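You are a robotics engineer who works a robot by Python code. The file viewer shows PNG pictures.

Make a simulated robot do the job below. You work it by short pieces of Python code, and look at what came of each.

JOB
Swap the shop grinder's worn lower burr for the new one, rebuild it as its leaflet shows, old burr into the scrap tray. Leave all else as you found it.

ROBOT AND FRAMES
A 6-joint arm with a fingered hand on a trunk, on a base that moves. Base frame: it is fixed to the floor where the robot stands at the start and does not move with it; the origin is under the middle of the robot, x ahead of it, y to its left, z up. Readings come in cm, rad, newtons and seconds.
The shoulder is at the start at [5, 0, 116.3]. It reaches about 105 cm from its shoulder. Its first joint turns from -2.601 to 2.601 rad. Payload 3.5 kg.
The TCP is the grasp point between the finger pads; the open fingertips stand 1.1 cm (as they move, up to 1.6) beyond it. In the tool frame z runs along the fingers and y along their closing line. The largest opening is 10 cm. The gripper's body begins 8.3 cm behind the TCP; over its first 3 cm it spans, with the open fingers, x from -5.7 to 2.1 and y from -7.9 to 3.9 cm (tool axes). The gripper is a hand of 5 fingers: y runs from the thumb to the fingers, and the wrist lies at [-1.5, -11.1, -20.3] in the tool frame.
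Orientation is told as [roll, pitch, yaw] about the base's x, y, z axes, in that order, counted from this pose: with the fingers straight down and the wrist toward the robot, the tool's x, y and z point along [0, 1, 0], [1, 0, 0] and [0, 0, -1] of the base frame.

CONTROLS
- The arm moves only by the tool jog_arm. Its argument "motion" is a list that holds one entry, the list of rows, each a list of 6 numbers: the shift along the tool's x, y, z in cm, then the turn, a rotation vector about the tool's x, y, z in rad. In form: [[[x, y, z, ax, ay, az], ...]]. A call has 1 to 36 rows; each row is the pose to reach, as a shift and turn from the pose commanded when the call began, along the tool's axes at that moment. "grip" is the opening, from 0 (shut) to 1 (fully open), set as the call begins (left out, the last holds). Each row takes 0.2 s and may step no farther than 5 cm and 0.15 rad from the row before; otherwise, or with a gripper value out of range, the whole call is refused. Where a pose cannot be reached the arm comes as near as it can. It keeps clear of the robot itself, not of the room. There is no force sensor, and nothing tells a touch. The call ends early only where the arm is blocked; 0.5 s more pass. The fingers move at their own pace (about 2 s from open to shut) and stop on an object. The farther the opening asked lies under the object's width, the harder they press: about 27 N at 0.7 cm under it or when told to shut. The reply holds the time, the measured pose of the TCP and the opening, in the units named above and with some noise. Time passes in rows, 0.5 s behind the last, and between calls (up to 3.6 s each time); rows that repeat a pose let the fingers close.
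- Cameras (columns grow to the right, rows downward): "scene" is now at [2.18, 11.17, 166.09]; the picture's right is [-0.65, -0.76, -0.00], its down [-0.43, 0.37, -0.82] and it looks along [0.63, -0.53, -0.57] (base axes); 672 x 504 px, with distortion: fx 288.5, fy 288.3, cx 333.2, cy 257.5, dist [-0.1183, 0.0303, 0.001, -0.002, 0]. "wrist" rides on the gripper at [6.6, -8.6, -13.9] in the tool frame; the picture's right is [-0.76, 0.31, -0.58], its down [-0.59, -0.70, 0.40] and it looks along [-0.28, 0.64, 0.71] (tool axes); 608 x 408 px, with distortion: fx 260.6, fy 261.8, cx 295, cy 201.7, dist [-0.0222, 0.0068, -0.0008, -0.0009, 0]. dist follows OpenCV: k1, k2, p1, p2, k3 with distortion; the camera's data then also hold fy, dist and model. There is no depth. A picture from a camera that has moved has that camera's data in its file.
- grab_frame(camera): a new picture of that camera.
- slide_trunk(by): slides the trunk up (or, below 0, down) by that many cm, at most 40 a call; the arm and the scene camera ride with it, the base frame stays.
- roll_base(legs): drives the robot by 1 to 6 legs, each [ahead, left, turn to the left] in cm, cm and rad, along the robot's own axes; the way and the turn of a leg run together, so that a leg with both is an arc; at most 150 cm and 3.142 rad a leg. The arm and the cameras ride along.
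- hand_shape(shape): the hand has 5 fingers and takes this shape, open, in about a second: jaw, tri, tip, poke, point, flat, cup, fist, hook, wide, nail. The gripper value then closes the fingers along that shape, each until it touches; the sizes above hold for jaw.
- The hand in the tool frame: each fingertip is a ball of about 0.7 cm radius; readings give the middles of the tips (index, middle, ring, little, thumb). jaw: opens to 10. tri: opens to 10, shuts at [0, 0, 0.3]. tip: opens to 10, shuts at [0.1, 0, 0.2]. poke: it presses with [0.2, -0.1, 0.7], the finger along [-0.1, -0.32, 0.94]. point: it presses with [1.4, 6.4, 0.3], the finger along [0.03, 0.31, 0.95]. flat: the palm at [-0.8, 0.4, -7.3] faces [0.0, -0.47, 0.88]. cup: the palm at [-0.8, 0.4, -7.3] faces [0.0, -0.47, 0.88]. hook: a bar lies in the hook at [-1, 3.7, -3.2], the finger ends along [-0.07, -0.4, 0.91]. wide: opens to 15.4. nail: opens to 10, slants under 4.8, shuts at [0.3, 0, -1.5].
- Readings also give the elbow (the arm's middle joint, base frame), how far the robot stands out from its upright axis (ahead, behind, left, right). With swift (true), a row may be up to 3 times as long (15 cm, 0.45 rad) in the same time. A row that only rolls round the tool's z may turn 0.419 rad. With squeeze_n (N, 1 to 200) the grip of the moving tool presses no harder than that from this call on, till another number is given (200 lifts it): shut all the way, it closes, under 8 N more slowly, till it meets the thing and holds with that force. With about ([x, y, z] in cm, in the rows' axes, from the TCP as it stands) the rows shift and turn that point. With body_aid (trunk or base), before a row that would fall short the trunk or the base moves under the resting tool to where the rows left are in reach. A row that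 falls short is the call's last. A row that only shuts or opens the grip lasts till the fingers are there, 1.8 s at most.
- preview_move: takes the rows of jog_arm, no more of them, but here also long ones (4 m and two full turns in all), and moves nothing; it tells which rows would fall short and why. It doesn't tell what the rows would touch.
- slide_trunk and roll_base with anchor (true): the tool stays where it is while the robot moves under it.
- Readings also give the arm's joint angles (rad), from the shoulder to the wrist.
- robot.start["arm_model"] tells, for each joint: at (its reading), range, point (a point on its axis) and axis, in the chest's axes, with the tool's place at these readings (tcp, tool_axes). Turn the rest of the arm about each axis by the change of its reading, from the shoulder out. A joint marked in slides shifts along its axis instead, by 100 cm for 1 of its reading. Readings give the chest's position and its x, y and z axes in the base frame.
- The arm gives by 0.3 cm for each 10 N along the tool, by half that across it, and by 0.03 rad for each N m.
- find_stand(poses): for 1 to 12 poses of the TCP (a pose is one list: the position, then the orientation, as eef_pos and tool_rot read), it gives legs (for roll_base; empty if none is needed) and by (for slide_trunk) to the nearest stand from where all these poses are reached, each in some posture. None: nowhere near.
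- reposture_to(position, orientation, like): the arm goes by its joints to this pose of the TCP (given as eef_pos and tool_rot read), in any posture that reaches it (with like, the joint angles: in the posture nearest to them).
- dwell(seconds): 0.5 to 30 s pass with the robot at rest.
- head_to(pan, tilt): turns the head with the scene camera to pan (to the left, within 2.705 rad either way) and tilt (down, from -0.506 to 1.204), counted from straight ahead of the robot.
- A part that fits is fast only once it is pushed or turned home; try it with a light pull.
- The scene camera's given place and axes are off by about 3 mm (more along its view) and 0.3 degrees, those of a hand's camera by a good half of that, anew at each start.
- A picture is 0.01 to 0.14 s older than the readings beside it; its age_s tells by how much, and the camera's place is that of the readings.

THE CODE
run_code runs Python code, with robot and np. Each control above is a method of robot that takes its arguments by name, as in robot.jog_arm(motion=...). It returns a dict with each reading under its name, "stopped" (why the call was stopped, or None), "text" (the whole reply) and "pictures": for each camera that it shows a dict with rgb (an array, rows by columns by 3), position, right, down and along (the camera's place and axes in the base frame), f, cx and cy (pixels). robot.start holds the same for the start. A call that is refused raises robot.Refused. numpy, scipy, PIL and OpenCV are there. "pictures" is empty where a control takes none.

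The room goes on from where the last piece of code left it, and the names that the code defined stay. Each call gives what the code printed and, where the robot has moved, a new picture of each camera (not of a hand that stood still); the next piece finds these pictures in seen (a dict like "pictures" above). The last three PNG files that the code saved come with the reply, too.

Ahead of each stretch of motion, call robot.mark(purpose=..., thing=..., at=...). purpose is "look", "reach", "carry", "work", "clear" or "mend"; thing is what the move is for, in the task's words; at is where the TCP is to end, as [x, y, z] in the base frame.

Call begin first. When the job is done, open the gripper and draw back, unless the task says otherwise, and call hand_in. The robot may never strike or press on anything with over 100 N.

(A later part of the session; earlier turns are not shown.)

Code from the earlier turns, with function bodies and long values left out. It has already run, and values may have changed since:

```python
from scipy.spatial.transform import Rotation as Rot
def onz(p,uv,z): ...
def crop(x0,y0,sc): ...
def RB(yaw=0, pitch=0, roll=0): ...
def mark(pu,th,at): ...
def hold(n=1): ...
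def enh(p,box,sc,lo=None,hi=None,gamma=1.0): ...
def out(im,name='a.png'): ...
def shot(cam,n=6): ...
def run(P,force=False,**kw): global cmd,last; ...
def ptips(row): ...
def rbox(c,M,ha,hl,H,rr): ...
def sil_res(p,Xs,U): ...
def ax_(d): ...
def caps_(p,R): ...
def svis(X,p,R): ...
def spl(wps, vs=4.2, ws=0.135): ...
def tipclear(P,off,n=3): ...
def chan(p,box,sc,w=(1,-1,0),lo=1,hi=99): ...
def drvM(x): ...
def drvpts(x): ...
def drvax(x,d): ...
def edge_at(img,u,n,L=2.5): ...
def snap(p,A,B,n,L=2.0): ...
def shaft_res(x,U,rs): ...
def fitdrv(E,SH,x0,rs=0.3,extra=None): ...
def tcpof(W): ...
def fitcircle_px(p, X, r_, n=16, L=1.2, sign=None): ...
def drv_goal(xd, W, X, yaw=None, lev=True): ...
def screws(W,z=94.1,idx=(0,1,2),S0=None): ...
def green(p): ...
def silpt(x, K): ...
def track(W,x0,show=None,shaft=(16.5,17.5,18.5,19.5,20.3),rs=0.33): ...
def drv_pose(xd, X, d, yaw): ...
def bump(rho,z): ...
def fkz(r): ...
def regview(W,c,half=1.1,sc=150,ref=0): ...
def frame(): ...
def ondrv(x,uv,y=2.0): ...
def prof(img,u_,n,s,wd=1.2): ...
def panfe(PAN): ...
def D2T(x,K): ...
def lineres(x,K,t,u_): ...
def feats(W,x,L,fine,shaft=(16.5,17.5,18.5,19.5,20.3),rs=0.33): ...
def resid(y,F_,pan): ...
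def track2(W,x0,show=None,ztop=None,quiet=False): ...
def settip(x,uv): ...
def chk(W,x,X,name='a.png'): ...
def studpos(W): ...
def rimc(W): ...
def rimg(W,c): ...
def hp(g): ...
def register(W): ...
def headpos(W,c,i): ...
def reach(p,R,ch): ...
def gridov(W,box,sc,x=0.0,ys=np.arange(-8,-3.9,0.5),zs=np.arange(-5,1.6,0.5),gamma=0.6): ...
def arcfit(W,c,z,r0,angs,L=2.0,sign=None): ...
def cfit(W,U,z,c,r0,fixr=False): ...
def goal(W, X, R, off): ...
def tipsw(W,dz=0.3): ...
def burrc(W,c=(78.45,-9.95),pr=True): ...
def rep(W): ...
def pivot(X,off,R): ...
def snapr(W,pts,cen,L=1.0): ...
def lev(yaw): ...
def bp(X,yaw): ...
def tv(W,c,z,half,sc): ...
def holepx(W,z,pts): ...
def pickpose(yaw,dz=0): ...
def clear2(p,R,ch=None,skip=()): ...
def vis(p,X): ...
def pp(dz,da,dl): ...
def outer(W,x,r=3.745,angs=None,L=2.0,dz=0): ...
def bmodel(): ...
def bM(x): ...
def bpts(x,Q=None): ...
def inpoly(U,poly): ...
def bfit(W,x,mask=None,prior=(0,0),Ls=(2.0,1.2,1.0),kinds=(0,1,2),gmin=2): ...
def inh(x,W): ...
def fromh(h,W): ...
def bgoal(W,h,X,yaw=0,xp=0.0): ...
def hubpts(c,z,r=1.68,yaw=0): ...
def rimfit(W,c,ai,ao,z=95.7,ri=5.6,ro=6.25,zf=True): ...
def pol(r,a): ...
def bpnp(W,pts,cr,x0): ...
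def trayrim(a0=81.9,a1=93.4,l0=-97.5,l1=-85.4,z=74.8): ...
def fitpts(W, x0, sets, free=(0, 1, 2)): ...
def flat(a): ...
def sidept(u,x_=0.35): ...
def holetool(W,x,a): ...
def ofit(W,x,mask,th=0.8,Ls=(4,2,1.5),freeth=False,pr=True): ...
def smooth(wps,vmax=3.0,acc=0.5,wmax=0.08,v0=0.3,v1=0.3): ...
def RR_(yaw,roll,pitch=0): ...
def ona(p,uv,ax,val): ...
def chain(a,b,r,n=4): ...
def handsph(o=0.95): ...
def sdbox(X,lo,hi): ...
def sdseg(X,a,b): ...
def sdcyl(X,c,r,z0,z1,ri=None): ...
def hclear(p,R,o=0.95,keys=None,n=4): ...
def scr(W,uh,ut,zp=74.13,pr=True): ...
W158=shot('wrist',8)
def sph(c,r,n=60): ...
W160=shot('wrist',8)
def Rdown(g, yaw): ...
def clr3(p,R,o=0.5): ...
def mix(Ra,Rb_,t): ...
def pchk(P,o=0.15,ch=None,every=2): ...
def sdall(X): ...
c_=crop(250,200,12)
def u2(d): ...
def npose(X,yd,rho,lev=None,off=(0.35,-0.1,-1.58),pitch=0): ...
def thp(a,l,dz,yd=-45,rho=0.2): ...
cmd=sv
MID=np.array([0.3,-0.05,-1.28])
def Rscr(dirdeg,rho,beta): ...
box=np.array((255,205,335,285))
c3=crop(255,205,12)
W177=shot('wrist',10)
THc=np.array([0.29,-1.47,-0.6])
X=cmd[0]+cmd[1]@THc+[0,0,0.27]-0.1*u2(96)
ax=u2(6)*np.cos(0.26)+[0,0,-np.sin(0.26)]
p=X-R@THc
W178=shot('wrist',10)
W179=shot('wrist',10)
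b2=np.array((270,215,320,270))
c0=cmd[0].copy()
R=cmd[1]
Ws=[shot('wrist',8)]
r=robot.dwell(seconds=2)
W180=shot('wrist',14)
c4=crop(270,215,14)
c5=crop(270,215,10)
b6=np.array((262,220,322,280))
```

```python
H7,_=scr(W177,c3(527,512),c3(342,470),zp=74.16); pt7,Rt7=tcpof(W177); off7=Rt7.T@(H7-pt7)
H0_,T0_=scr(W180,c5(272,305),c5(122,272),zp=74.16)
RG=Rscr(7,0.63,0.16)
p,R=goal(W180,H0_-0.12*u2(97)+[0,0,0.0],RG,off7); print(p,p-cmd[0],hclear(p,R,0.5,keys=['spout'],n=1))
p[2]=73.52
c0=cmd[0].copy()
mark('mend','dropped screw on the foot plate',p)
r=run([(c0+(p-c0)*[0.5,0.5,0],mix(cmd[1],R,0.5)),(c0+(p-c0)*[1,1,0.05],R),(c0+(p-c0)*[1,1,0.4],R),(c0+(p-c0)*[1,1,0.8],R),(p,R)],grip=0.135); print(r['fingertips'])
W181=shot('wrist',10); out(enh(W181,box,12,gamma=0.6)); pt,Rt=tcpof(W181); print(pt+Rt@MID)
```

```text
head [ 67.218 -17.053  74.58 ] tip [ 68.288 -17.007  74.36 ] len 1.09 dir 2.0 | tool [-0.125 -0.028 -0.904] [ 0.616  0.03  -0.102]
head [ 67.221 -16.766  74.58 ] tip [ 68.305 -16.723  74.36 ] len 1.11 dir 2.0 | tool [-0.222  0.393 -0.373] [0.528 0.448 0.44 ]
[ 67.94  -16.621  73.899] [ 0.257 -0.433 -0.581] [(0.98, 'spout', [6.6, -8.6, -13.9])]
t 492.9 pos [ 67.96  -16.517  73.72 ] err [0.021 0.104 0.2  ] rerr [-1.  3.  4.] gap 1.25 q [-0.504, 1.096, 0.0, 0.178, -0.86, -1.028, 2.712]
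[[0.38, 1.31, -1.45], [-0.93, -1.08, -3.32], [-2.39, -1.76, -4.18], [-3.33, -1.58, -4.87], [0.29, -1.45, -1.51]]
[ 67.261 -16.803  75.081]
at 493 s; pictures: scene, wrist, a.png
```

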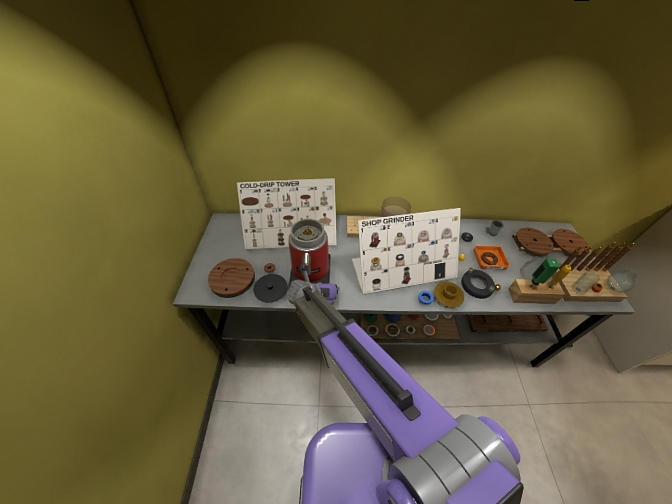

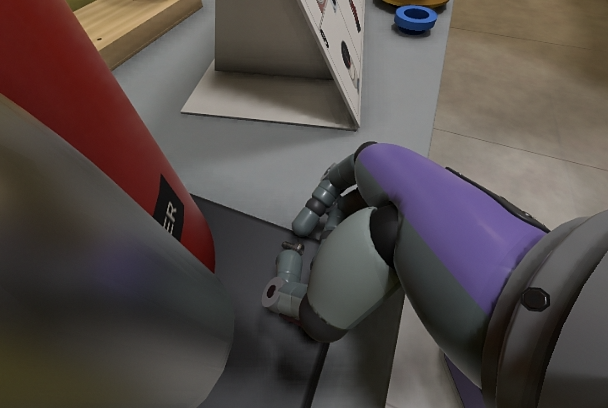

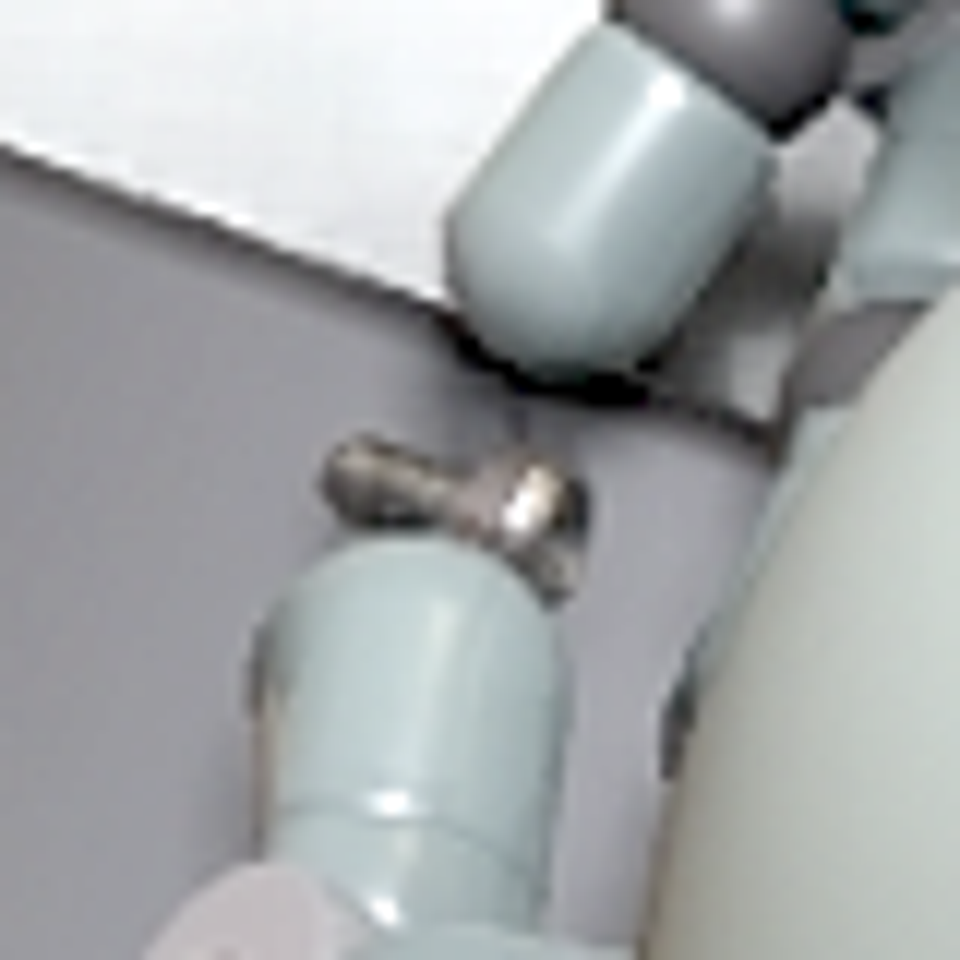

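```python
p=cmd[0]+[0,0,-0.1]
r=run([(p,cmd[1])]*6,grip=0,squeeze_n=5); print(r['fingertips'])
W182=shot('wrist',10); out(np.hstack([enh(W,b2,14,gamma=0.6) for W in (W181,W182)]))
```

```text
t 494.7 pos [ 68.007 -16.535  73.6  ] err [0.068 0.087 0.18 ] rerr [-1. -2.  4.] gap 0.09 q [-0.503, 1.093, 0.0, 0.178, -0.864, -1.023, 2.717]
[[0.49, 0.57, -1.66], [-0.8, -1.62, -4.38], [-2.34, -1.8, -5.1], [-3.14, -1.67, -5.88], [0.28, -0.89, -1.66]]
at 495 s; pictures: scene, wrist, a.png
```

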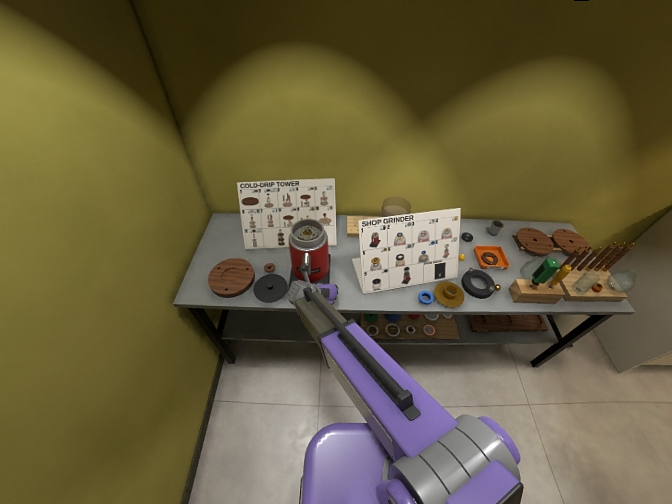

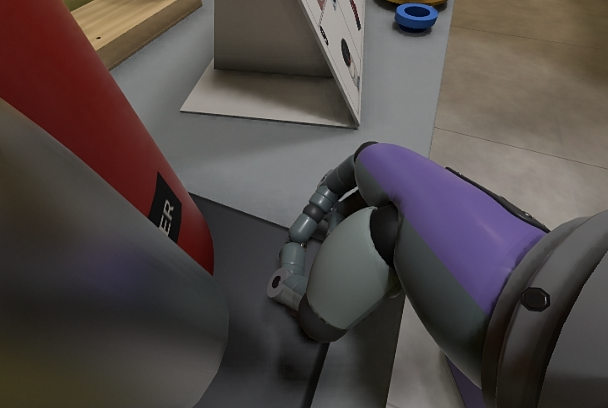

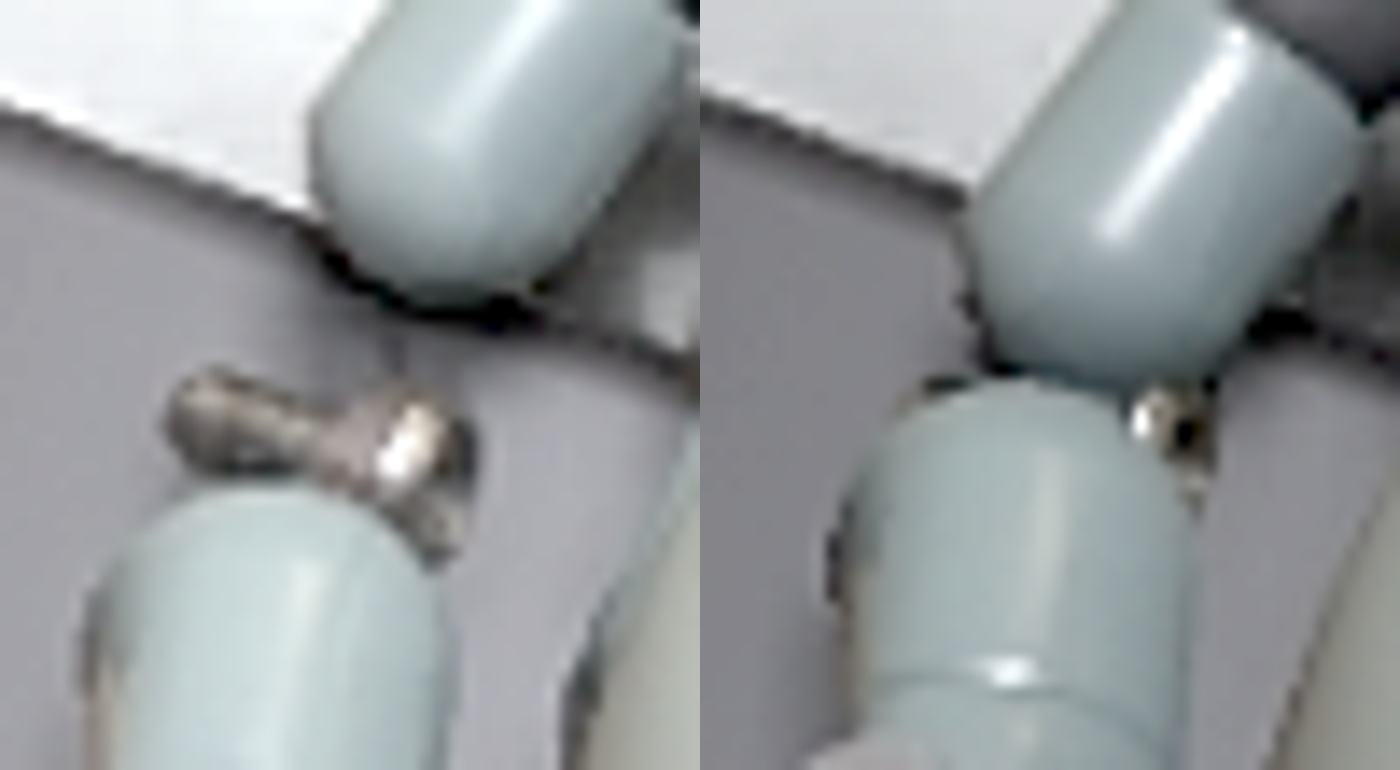

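```python
c0=cmd[0].copy(); R=cmd[1]
mark('carry','screw',c0+[0,0,1.3])
r=run([(c0+[0,0,0.4],R),(c0+[0,0,0.9],R),(c0+[0,0,1.3],R)]); print(r['fingertips'])
W183=shot('wrist',10); out(np.hstack([enh(W,b2,14,gamma=0.6) for W in (W182,W183)]))
```

```text
t 495.7 pos [ 67.952 -16.593  74.72 ] err [0.012 0.029 0.   ] rerr [ 0. -0.  1.] gap 0.0 q [-0.503, 1.108, 0.0, 0.173, -0.857, -1.031, 2.707]
[[0.5, 0.36, -1.66], [-0.75, -1.55, -4.59], [-2.23, -1.83, -5.31], [-3.25, -1.69, -5.96], [0.35, -0.74, -1.53]]
at 496 s; pictures: scene, wrist, a.png
```

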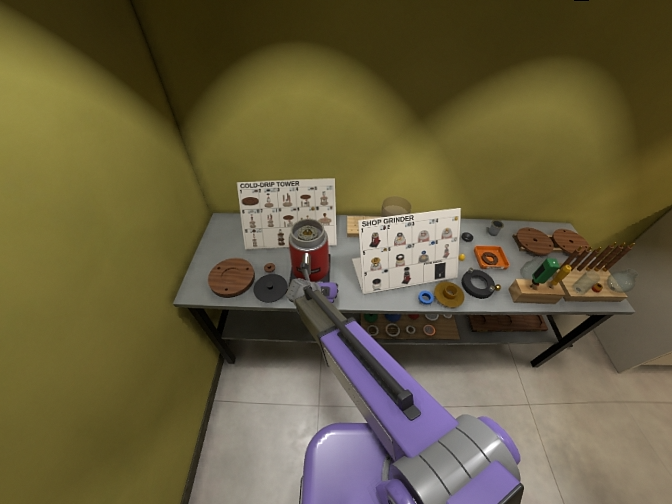

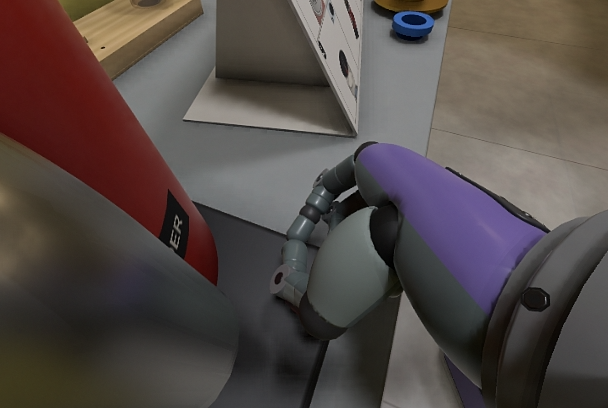

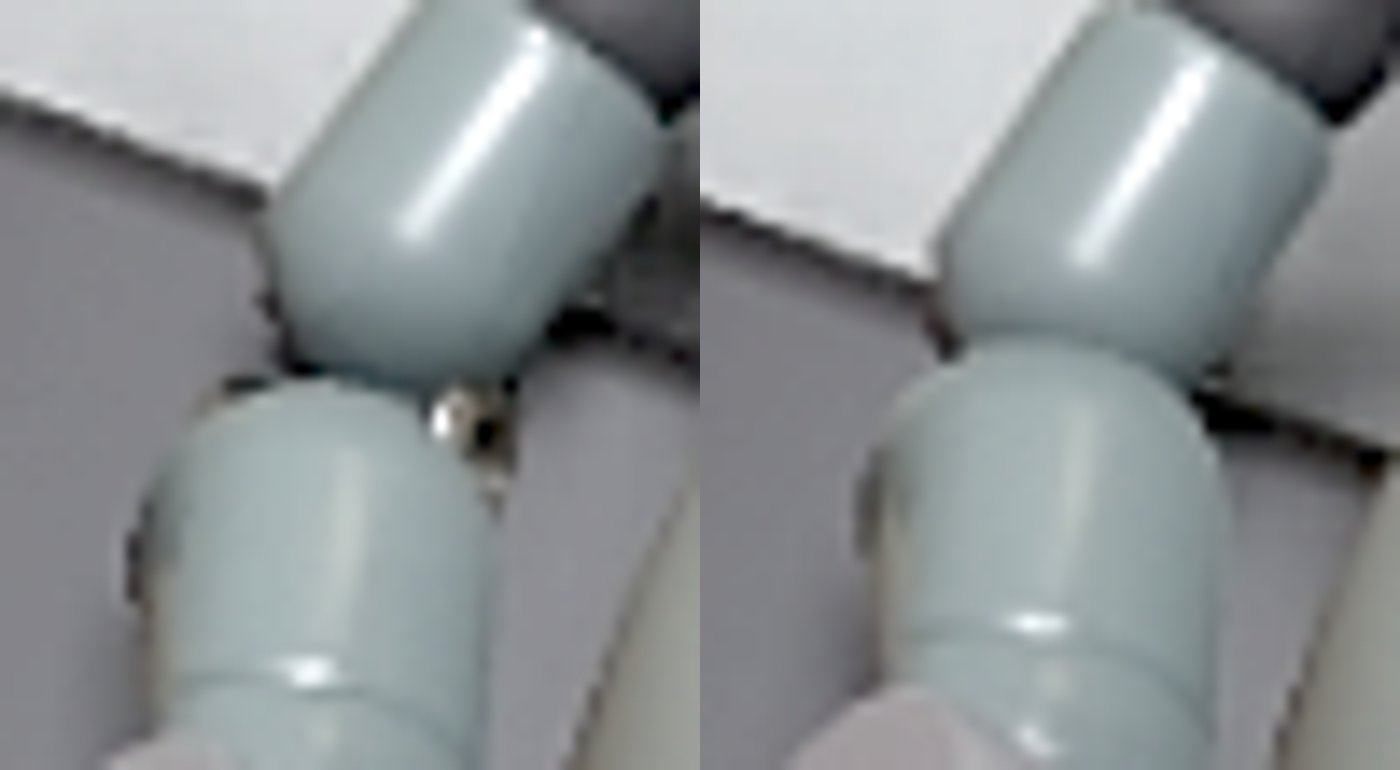

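```python
H2,T2=scr(W182,c4(462,432),c4(225,412),zp=74.16)
RG=Rscr(7,0.6,0.04)
off=np.array([0.25,0.05,-0.72])
p,R=goal(W183,H2,RG,off); print(p,p-cmd[0],hclear(p,R,0.5,keys=['spout'],n=1))
p[2]=73.55
c0=cmd[0].copy()
mark('mend','dropped screw on the foot plate',p)
r=run([(c0+(p-c0)*[0.5,0.5,0],mix(cmd[1],R,0.5)),(c0+(p-c0)*[1,1,0.0],R),(c0+(p-c0)*[1,1,0.15],R),(c0+(p-c0)*[1,1,0.45],R),(c0+(p-c0)*[1,1,0.8],R),(p,R)],grip=0.135); print(r['fingertips'])
W184=shot('wrist',10); out(np.hstack([enh(W,b2,10,gamma=0.6) for W in (W158,W181,W184)])); pt,Rt=tcpof(W184); print(pt+Rt@MID)
```

```text
head [ 66.935 -16.783  74.58 ] tip [ 68.016 -16.551  74.36 ] len 1.13 dir 12.0 | tool [-0.173  0.026 -1.253] [ 0.578 -0.077 -0.419]
[ 67.229 -16.632  73.762] [-0.711 -0.01  -0.958] [(0.93, 'spout', [6.6, -8.6, -13.9])]
t 497.4 pos [ 67.131 -16.711  73.7  ] err [-0.097 -0.079  0.15 ] rerr [ 4. -0.  2.] gap 1.27 q [-0.532, 1.086, 0.0, 0.182, -0.934, -1.096, 2.691]
[[0.46, 1.47, -1.46], [-0.93, -1.21, -3.33], [-2.29, -1.71, -4.02], [-3.4, -1.46, -4.87], [0.31, -1.33, -1.51]]
[ 66.542 -16.624  75.173]
at 497 s; pictures: scene, wrist, a.png
```

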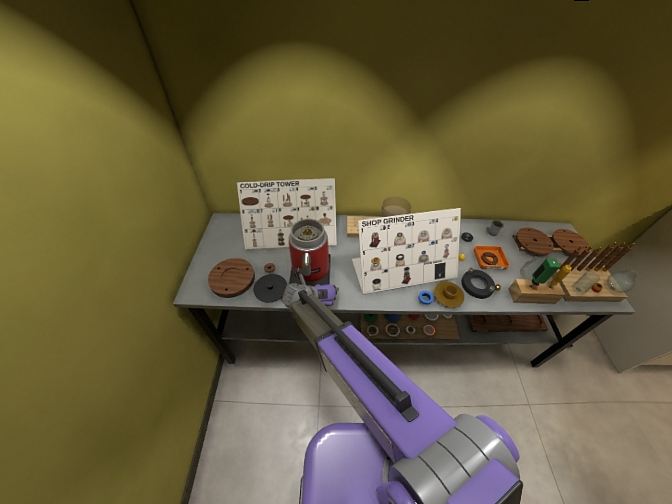

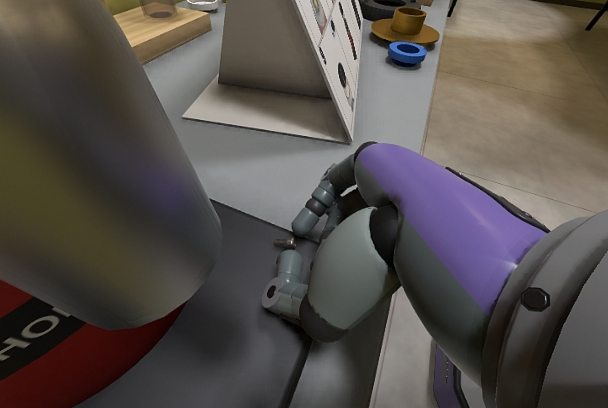

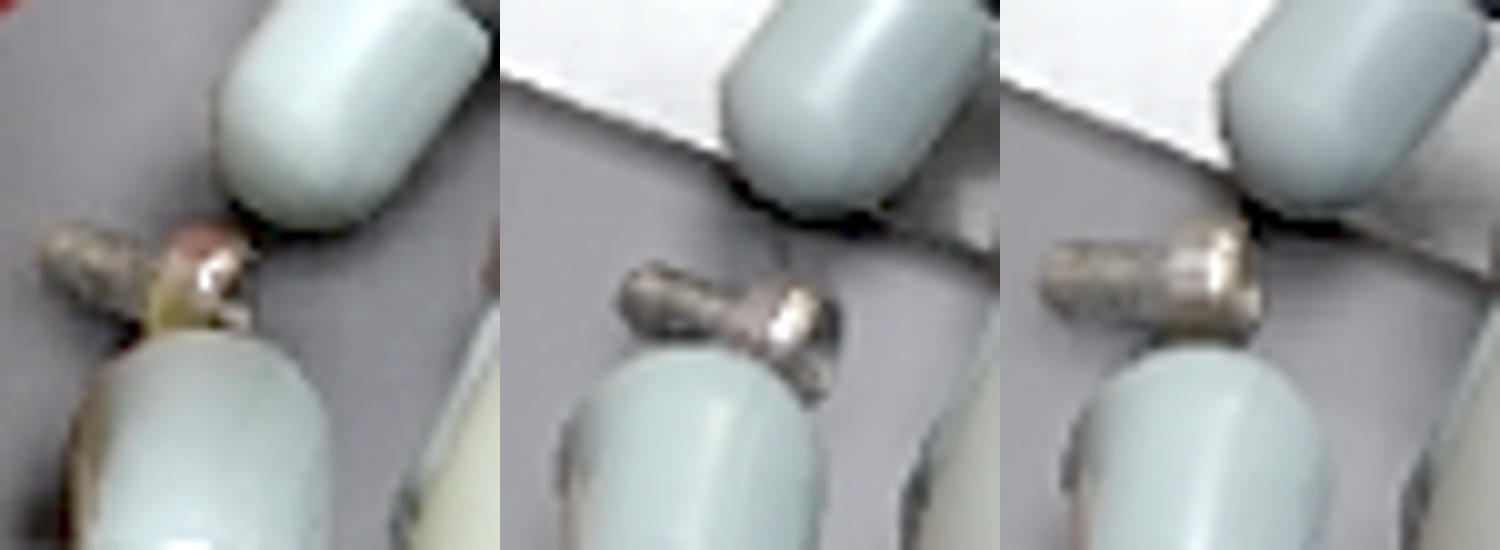

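```python
Hd,Tp=scr(W184,c5(212,278),c5(52,278),zp=74.16)
pt,Rt=tcpof(W184); o=Rt.T@(Hd-pt); dax=np.array([0.66,0,0.75]); print(o@dax)
sh=(o@dax+0.33)/0.966; print(sh)
p=cmd[0]+sh*u2(7)+[0,0,-0.03]
r=run([(p+[0,0,0.12],cmd[1]),(p,cmd[1])]); 
W185=shot('wrist',6); scr(W185,c5(212,278),c5(52,278),zp=74.16)
r=run(hold(5),grip=0,squeeze_n=5); print(r['fingertips'])
W186=shot('wrist',10); out(np.hstack([enh(W,b2,10,gamma=0.6) for W in (W160,W185,W186)]))
```

```text
head [ 67.008 -16.771  74.58 ] tip [ 68.004 -16.432  74.36 ] len 1.07 dir 19.0 | tool [ 0.341  0.17  -0.545] [ 1.062 -0.047  0.222]
-0.1837176890135025
0.15143096375413823
t 498.0 pos [ 67.2   -16.555  73.73 ] err [-0.179  0.058  0.21 ] rerr [3. 2. 0.] gap 1.37 q [-0.531, 1.086, 0.0, 0.183, -0.932, -1.094, 2.688]
head [ 67.316 -16.805  74.58 ] tip [ 68.301 -16.472  74.36 ] len 1.06 dir 19.0 | tool [ 0.42   0.056 -0.714] [ 1.13  -0.156  0.047]
t 499.8 pos [ 67.321 -16.717  73.64 ] err [-0.058 -0.104  0.12 ] rerr [3. 2. 0.] gap 0.0 q [-0.529, 1.084, 0.0, 0.183, -0.934, -1.093, 2.69]
[[0.46, 0.59, -1.68], [-0.85, -1.42, -4.01], [-2.31, -1.78, -4.89], [-3.17, -1.7, -5.67], [0.35, -0.96, -1.43]]
at 500 s; pictures: scene, wrist, a.png
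```

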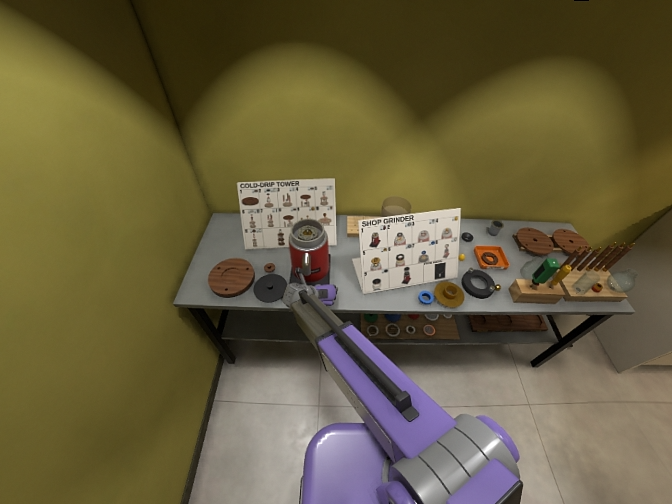

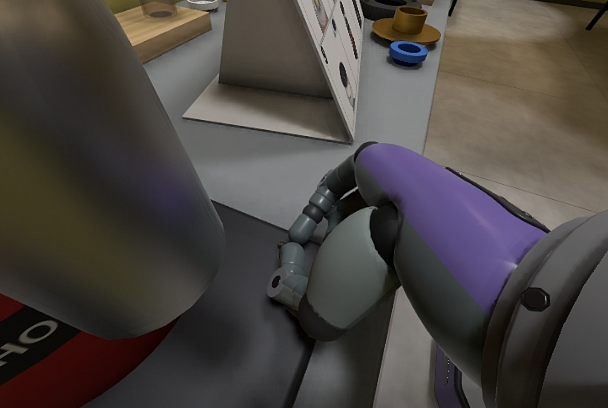

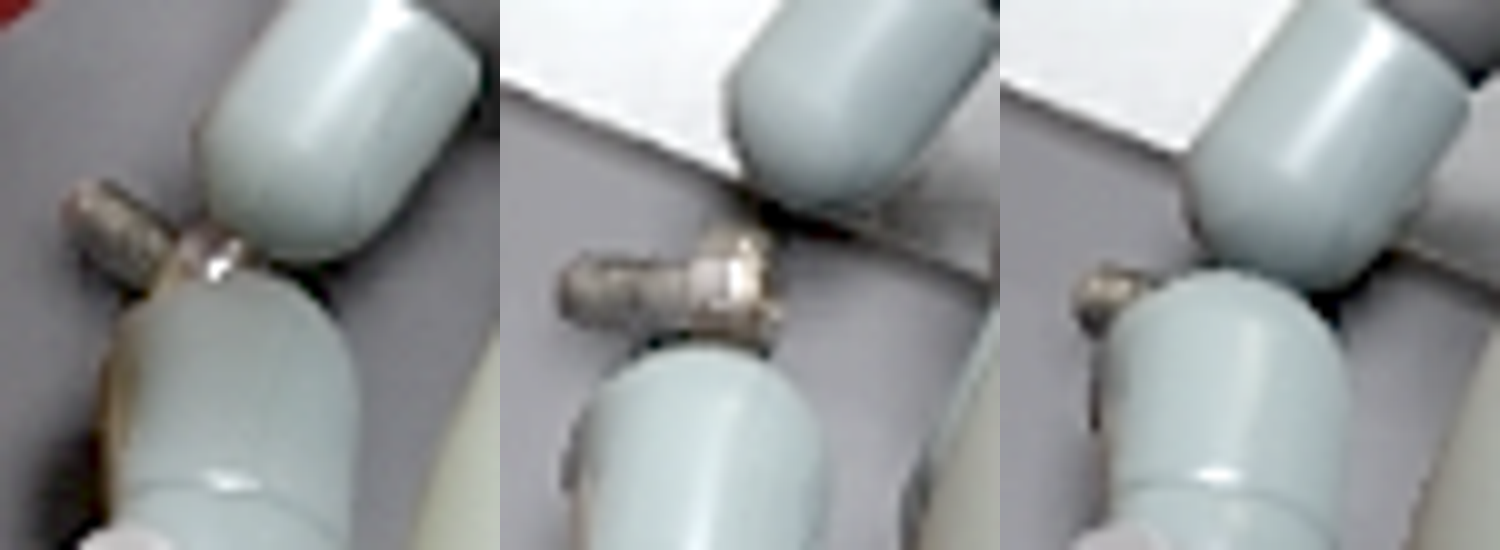

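```python
oh=np.array([0.25,0,-0.65]); c0,R0_=cmd[0].copy(),cmd[1].copy(); h0=c0+R0_@oh
P=[]
n=10
for i in range(1,n+1):
    f=0.5-0.5*np.cos(np.pi*i/n); R=Rot.from_euler('z',np.radians(38)*f).as_matrix()@R0_
    P.append((h0+f*np.array([-1.0,0.4,0])-R@oh,R))
cl=[hclear(p,R,0.1,keys=['spout','body'],n=1)[0][0] for p,R in P]; print(cl)
mark('mend','dropped screw on the foot plate',P[-1][0])
r=run(P); print(r['fingertips'])
W187=shot('wrist',10); out(np.hstack([enh(W,b2,12,gamma=0.6) for W in (W186,W187)]))
```

```text
[0.79, 1.11, 1.64, 2.3, 3.04, 3.8, 4.47, 5.0, 5.34, 5.42]
t 502.2 pos [ 66.27  -16.163  73.67 ] err [-0.051 -0.038  0.15 ] rerr [-4.  0.  3.] gap 0.0 q [-0.403, 1.021, 0.0, 0.115, -0.997, -0.487, 2.218]
[[0.46, 0.59, -1.68], [-0.83, -1.48, -4.3], [-2.26, -1.87, -5.0], [-3.21, -1.71, -5.88], [0.25, -0.81, -1.64]]
at 502 s; pictures: scene, wrist, a.png
```

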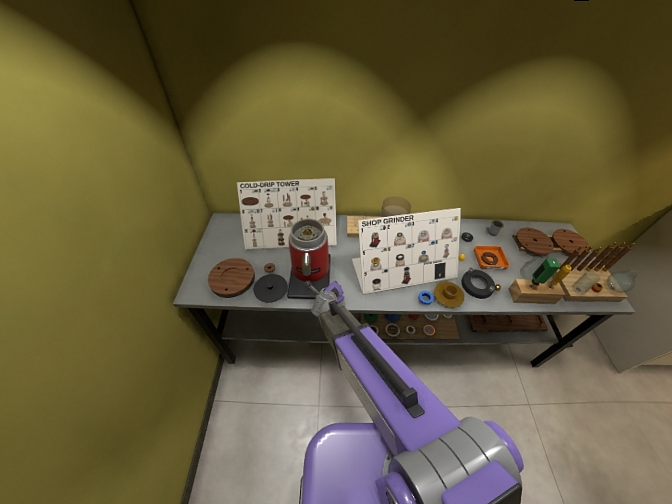

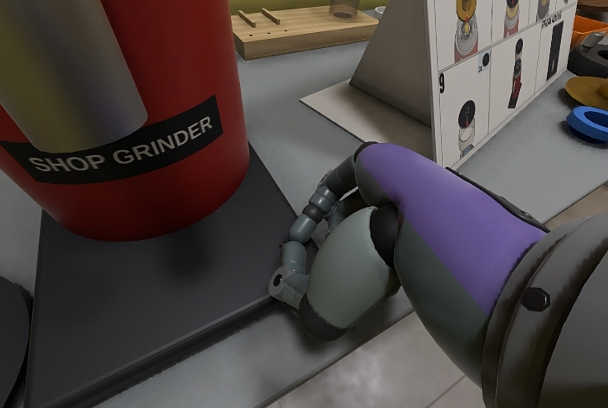

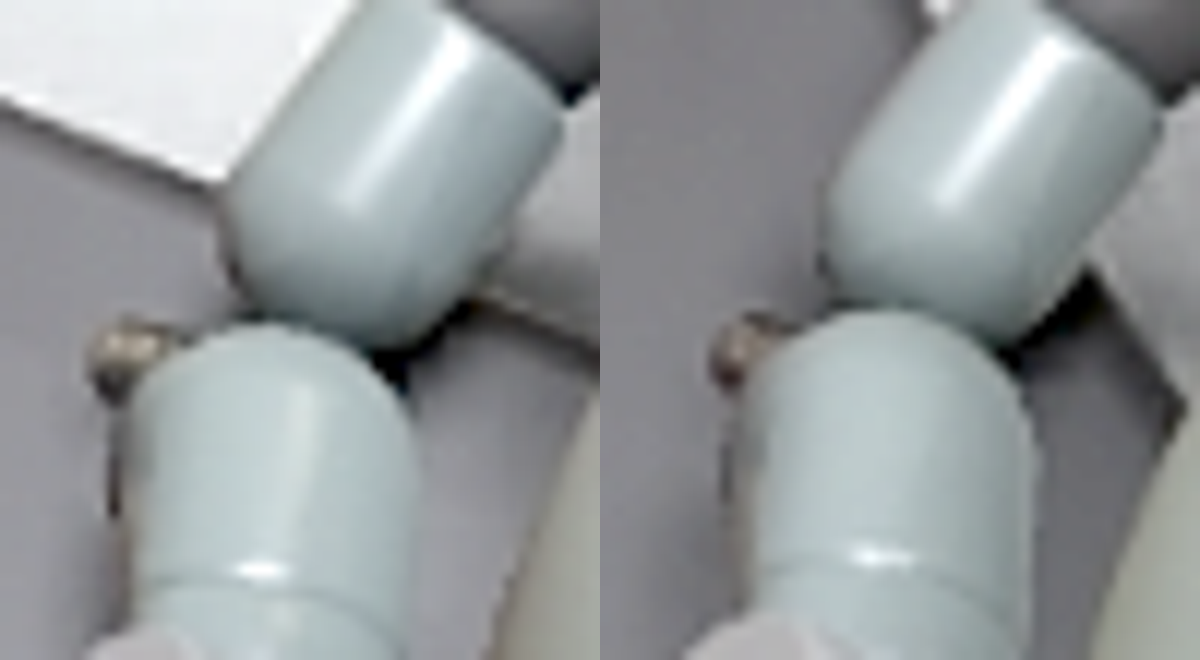

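```python
c0=cmd[0].copy(); R=cmd[1]
r=run([(c0+[0,0,0.4],R),(c0+[0,0,0.9],R)]); print(r['fingertips'])
W188=shot('wrist',10); out(np.hstack([enh(W,b2,12,gamma=0.6) for W in (W187,W188)]))
```

```text
t 503.2 pos [ 66.244 -16.181  74.47 ] err [-0.077 -0.056  0.05 ] rerr [-4.  0.  3.] gap 0.0 q [-0.403, 1.035, 0.0, 0.11, -0.977, -0.494, 2.194]
[[0.51, 0.55, -1.68], [-0.8, -1.43, -4.03], [-2.27, -1.83, -4.84], [-3.26, -1.69, -5.55], [0.25, -0.67, -1.65]]
at 503 s; pictures: scene, wrist, a.png
```

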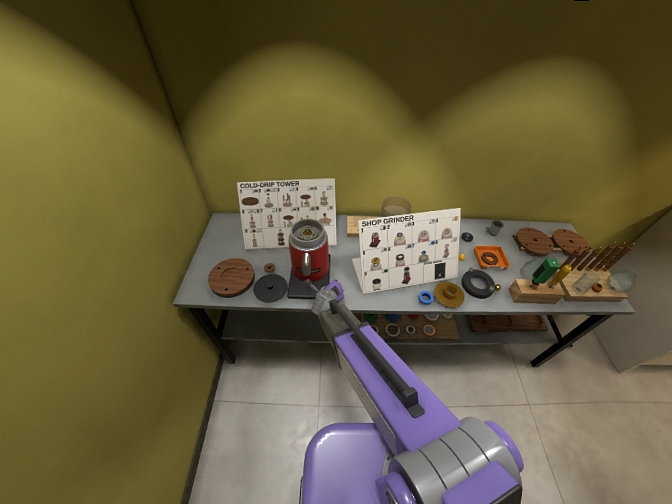

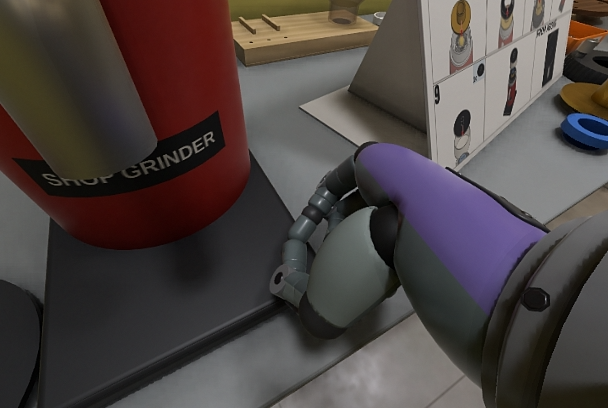

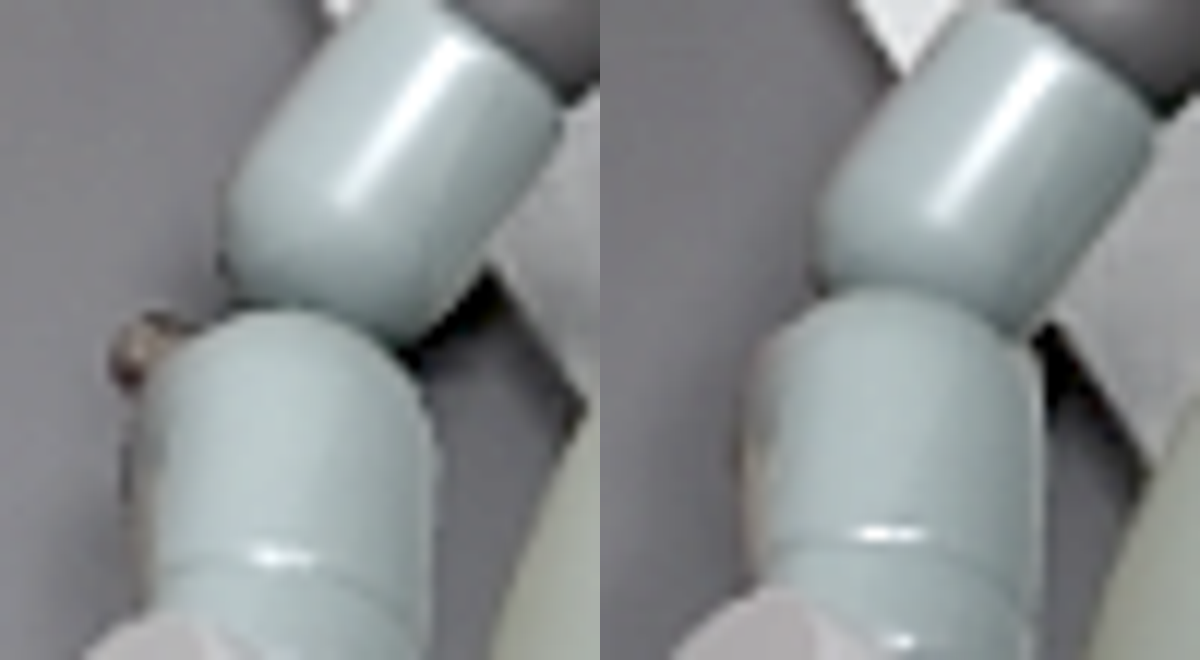

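```python
Ht,Tp=scr(W187,(293,246),c_(0,0) if False else crop(270,215,12)(140,352),zp=74.16)
Hn=np.array([Tp[0],Tp[1],74.13])-1.05*u2(48); print(Hn)
RV=RB(np.radians(-42))
p,R=goal(W188,Hn+[0,0,0.6],RV,[0.3,0,-0.42])
m0=cmd[0]+cmd[1]@MID; m1=p+R@MID
P=smooth([((m0+m1)/2+[0,0,0.15]-mix(cmd[1],R,0.5)@MID,mix(cmd[1],R,0.5)),(p,R)],vmax=1.0,acc=0.3,wmax=0.11)
cl=[hclear(p_,R_,0.7,keys=['spout','body'],n=1)[0][0] for p_,R_ in P]; print(cl)
assert min(cl)>0.7
r=run(P,grip=0.16); print(r['fingertips'])
W189=shot('wrist',10); box=np.array((250,200,330,280)); out(enh(W189,box,12,gamma=0.6))
```

```text
head [ 65.974 -16.402  74.58 ] tip [ 66.56  -15.851  74.36 ] len 0.83 dir 43.0 | tool [ 0.234 -0.155 -0.841] [ 0.776 -0.129 -0.208]
[ 65.857 -16.631  74.13 ]
[4.9, 4.66, 3.95, 3.2, 2.61, 2.24, 2.14, 1.73]
t 505.2 pos [ 65.588 -16.886  74.08 ] err [-0.095 -0.162 -0.01 ] rerr [-0. -1.  4.] gap 1.62 q [-0.464, 1.154, 0.0, 0.173, -0.717, -1.033, 1.567]
[[0.44, 1.47, -1.43], [-0.91, -1.19, -3.29], [-2.3, -1.75, -4.16], [-3.37, -1.68, -4.93], [0.15, -1.58, -1.47]]
at 505 s; pictures: scene, wrist, a.png
```

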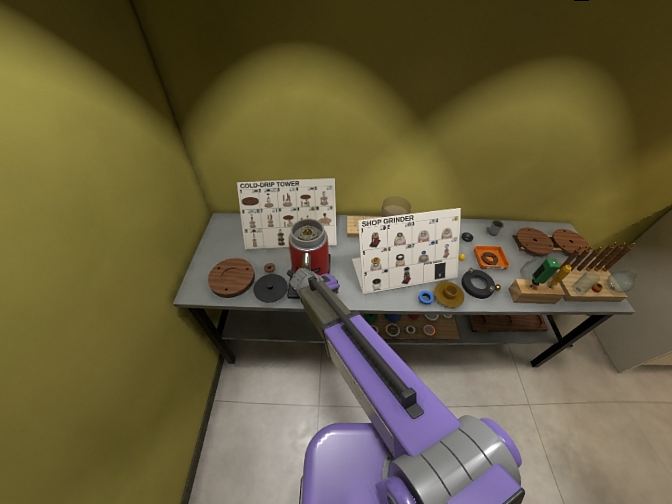

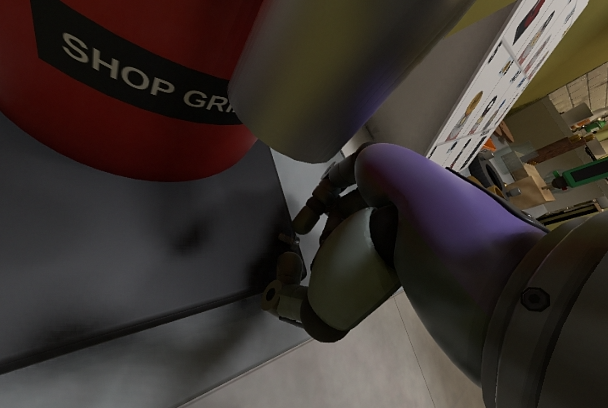

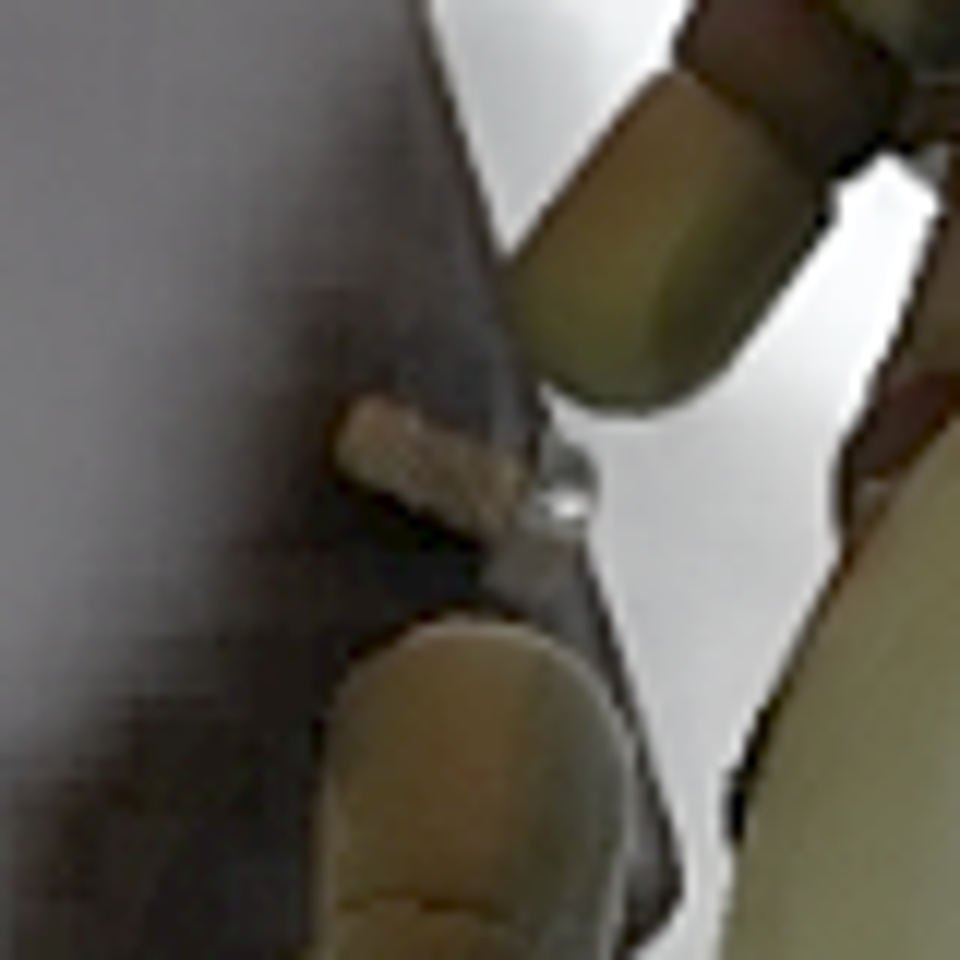

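```python
c_=crop(250,200,12)
Hd,Tp=scr(W189,c_(538,528),c_(360,432),zp=74.16)
print([onz(W189,c_(*uv),73.95).round(2) for uv in ((430,10),(500,260),(620,690),(680,870))])
out(tv(W189,Hd,74.4,3,120))
```

```text
head [ 65.979 -17.129  74.58 ] tip [ 66.708 -16.283  74.36 ] len 1.14 dir 49.0 | tool [-0.042  0.412 -0.325] [ 1.075  0.385 -0.106]
[array([ 69.35, -17.95,  73.95]), array([ 67.72, -17.93,  73.95]), array([ 65.09, -17.9 ,  73.95]), array([ 64.03, -17.96,  73.95])]
at 505 s; pictures: a.png
```

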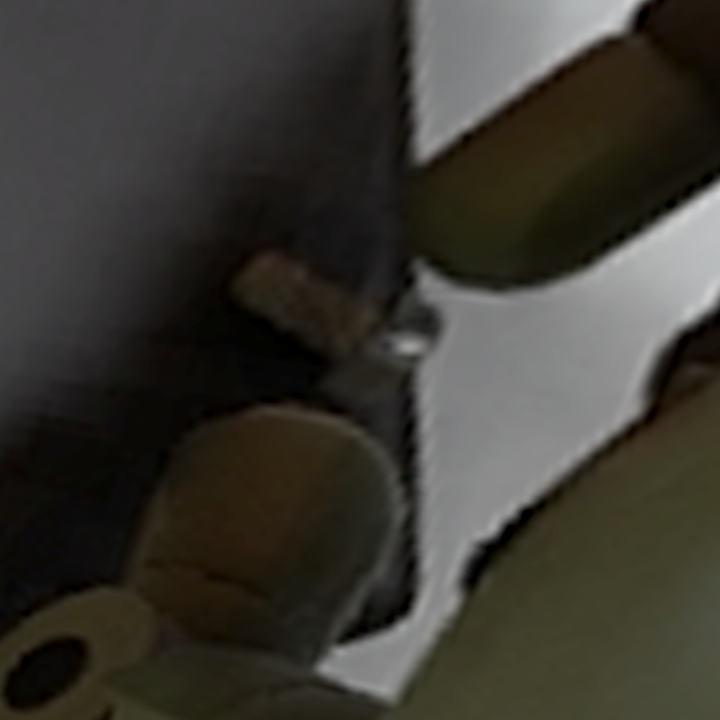

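```python
p,R=goal(W189,np.array([Hd[0],Hd[1],74.13]),RB(np.radians(-41)),[0.3,0.1,-0.42]); p[2]=73.2; print(p-cmd[0])
c0=cmd[0].copy()
r=run([(c0+(p-c0)*[1,1,0.1],R),(c0+(p-c0)*[1,1,0.5],R),(c0+(p-c0)*[1,1,0.85],R),(p,R)]); print(r['fingertips'])
W190=shot('wrist',14); out(enh(W190,box,12,gamma=0.5)); print(tcpof(W190)[0])
```

```text
[ 0.006 -0.469 -0.89 ]
t 506.2 pos [ 65.726 -17.179  73.4  ] err [0.038 0.014 0.2  ] rerr [ 1.  1. -0.] gap 1.64 q [-0.457, 1.141, 0.0, 0.173, -0.724, -1.011, 1.557]
[[0.4, 1.48, -1.59], [-0.91, -1.19, -3.29], [-2.3, -1.75, -4.16], [-3.37, -1.68, -4.93], [0.15, -1.58, -1.47]]
[ 65.78  -17.263  73.604]
at 506 s; pictures: scene, wrist, a.png
```

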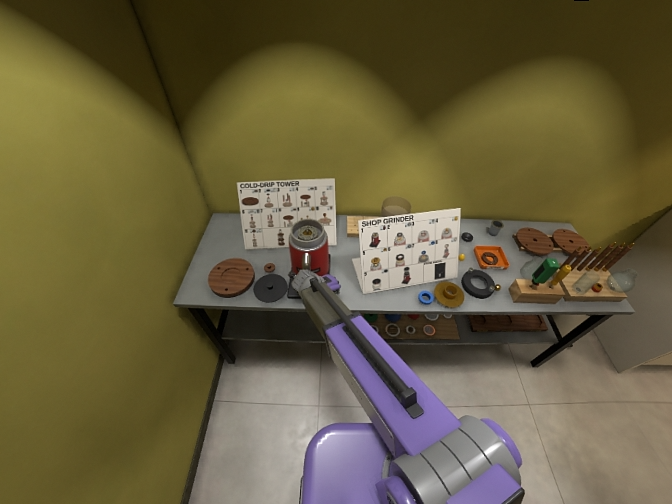

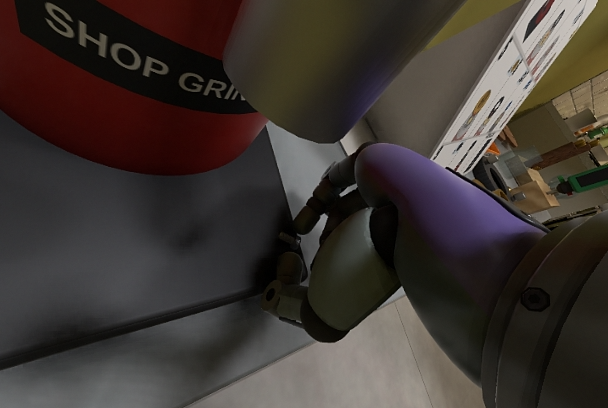

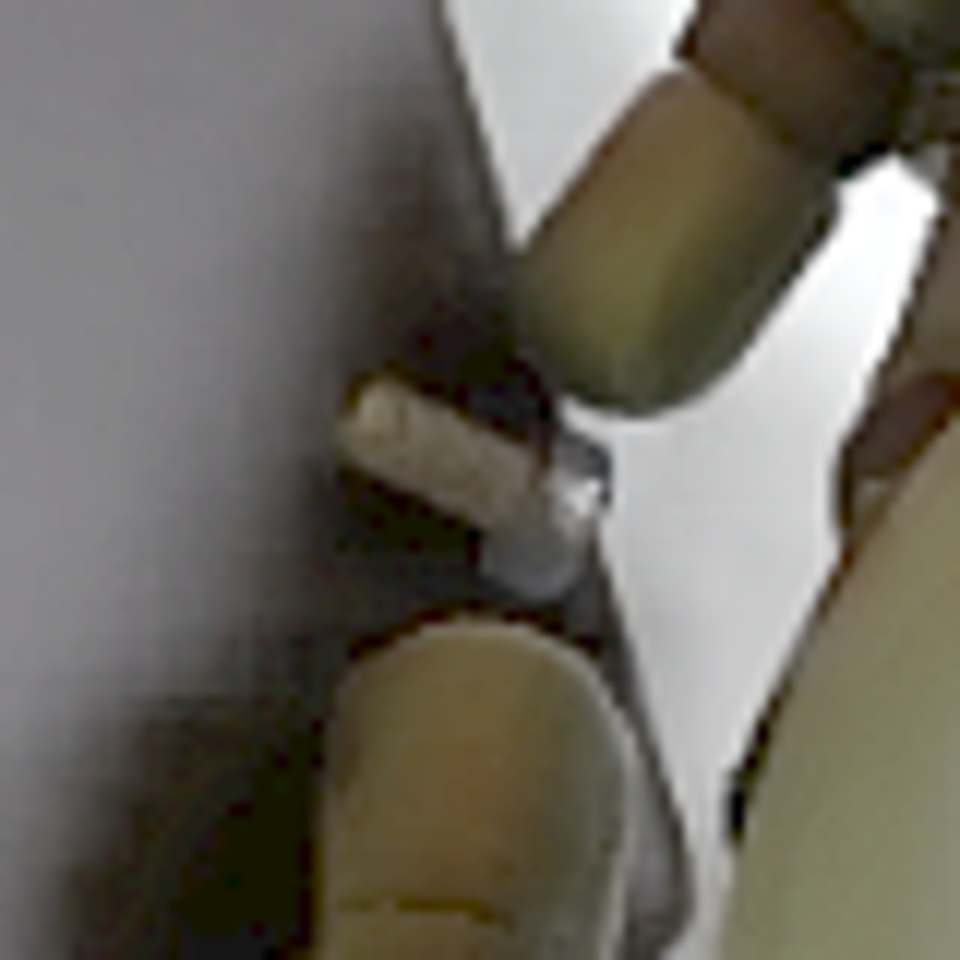

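```python
Hd,Tp=scr(W190,c_(548,520),c_(365,415),zp=74.16)
p=cmd[0]+[0,0,-0.1]
r=run([(p,cmd[1])]*5,grip=0,squeeze_n=5); print(r['fingertips'])
W191=shot('wrist',14); out(np.hstack([enh(W,b2,14,gamma=0.5) for W in (W190,W191)])); print(tcpof(W191)[0])
```

```text
head [ 65.97  -17.113  74.58 ] tip [ 66.705 -16.282  74.36 ] len 1.13 dir 49.0 | tool [ 0.237  0.044 -0.976] [ 1.346  0.052 -0.758]
t 507.7 pos [ 65.734 -17.239  73.38 ] err [ 0.046 -0.046  0.28 ] rerr [-1. -0. -0.] gap 0.43 q [-0.457, 1.14, 0.0, 0.175, -0.728, -1.009, 1.559]
[[0.55, 0.75, -1.73], [-0.84, -1.53, -4.01], [-2.25, -1.79, -4.68], [-3.19, -1.78, -5.55], [0.31, -1.0, -1.62]]
[ 65.757 -17.159  73.513]
at 508 s; pictures: scene, wrist, a.png
```

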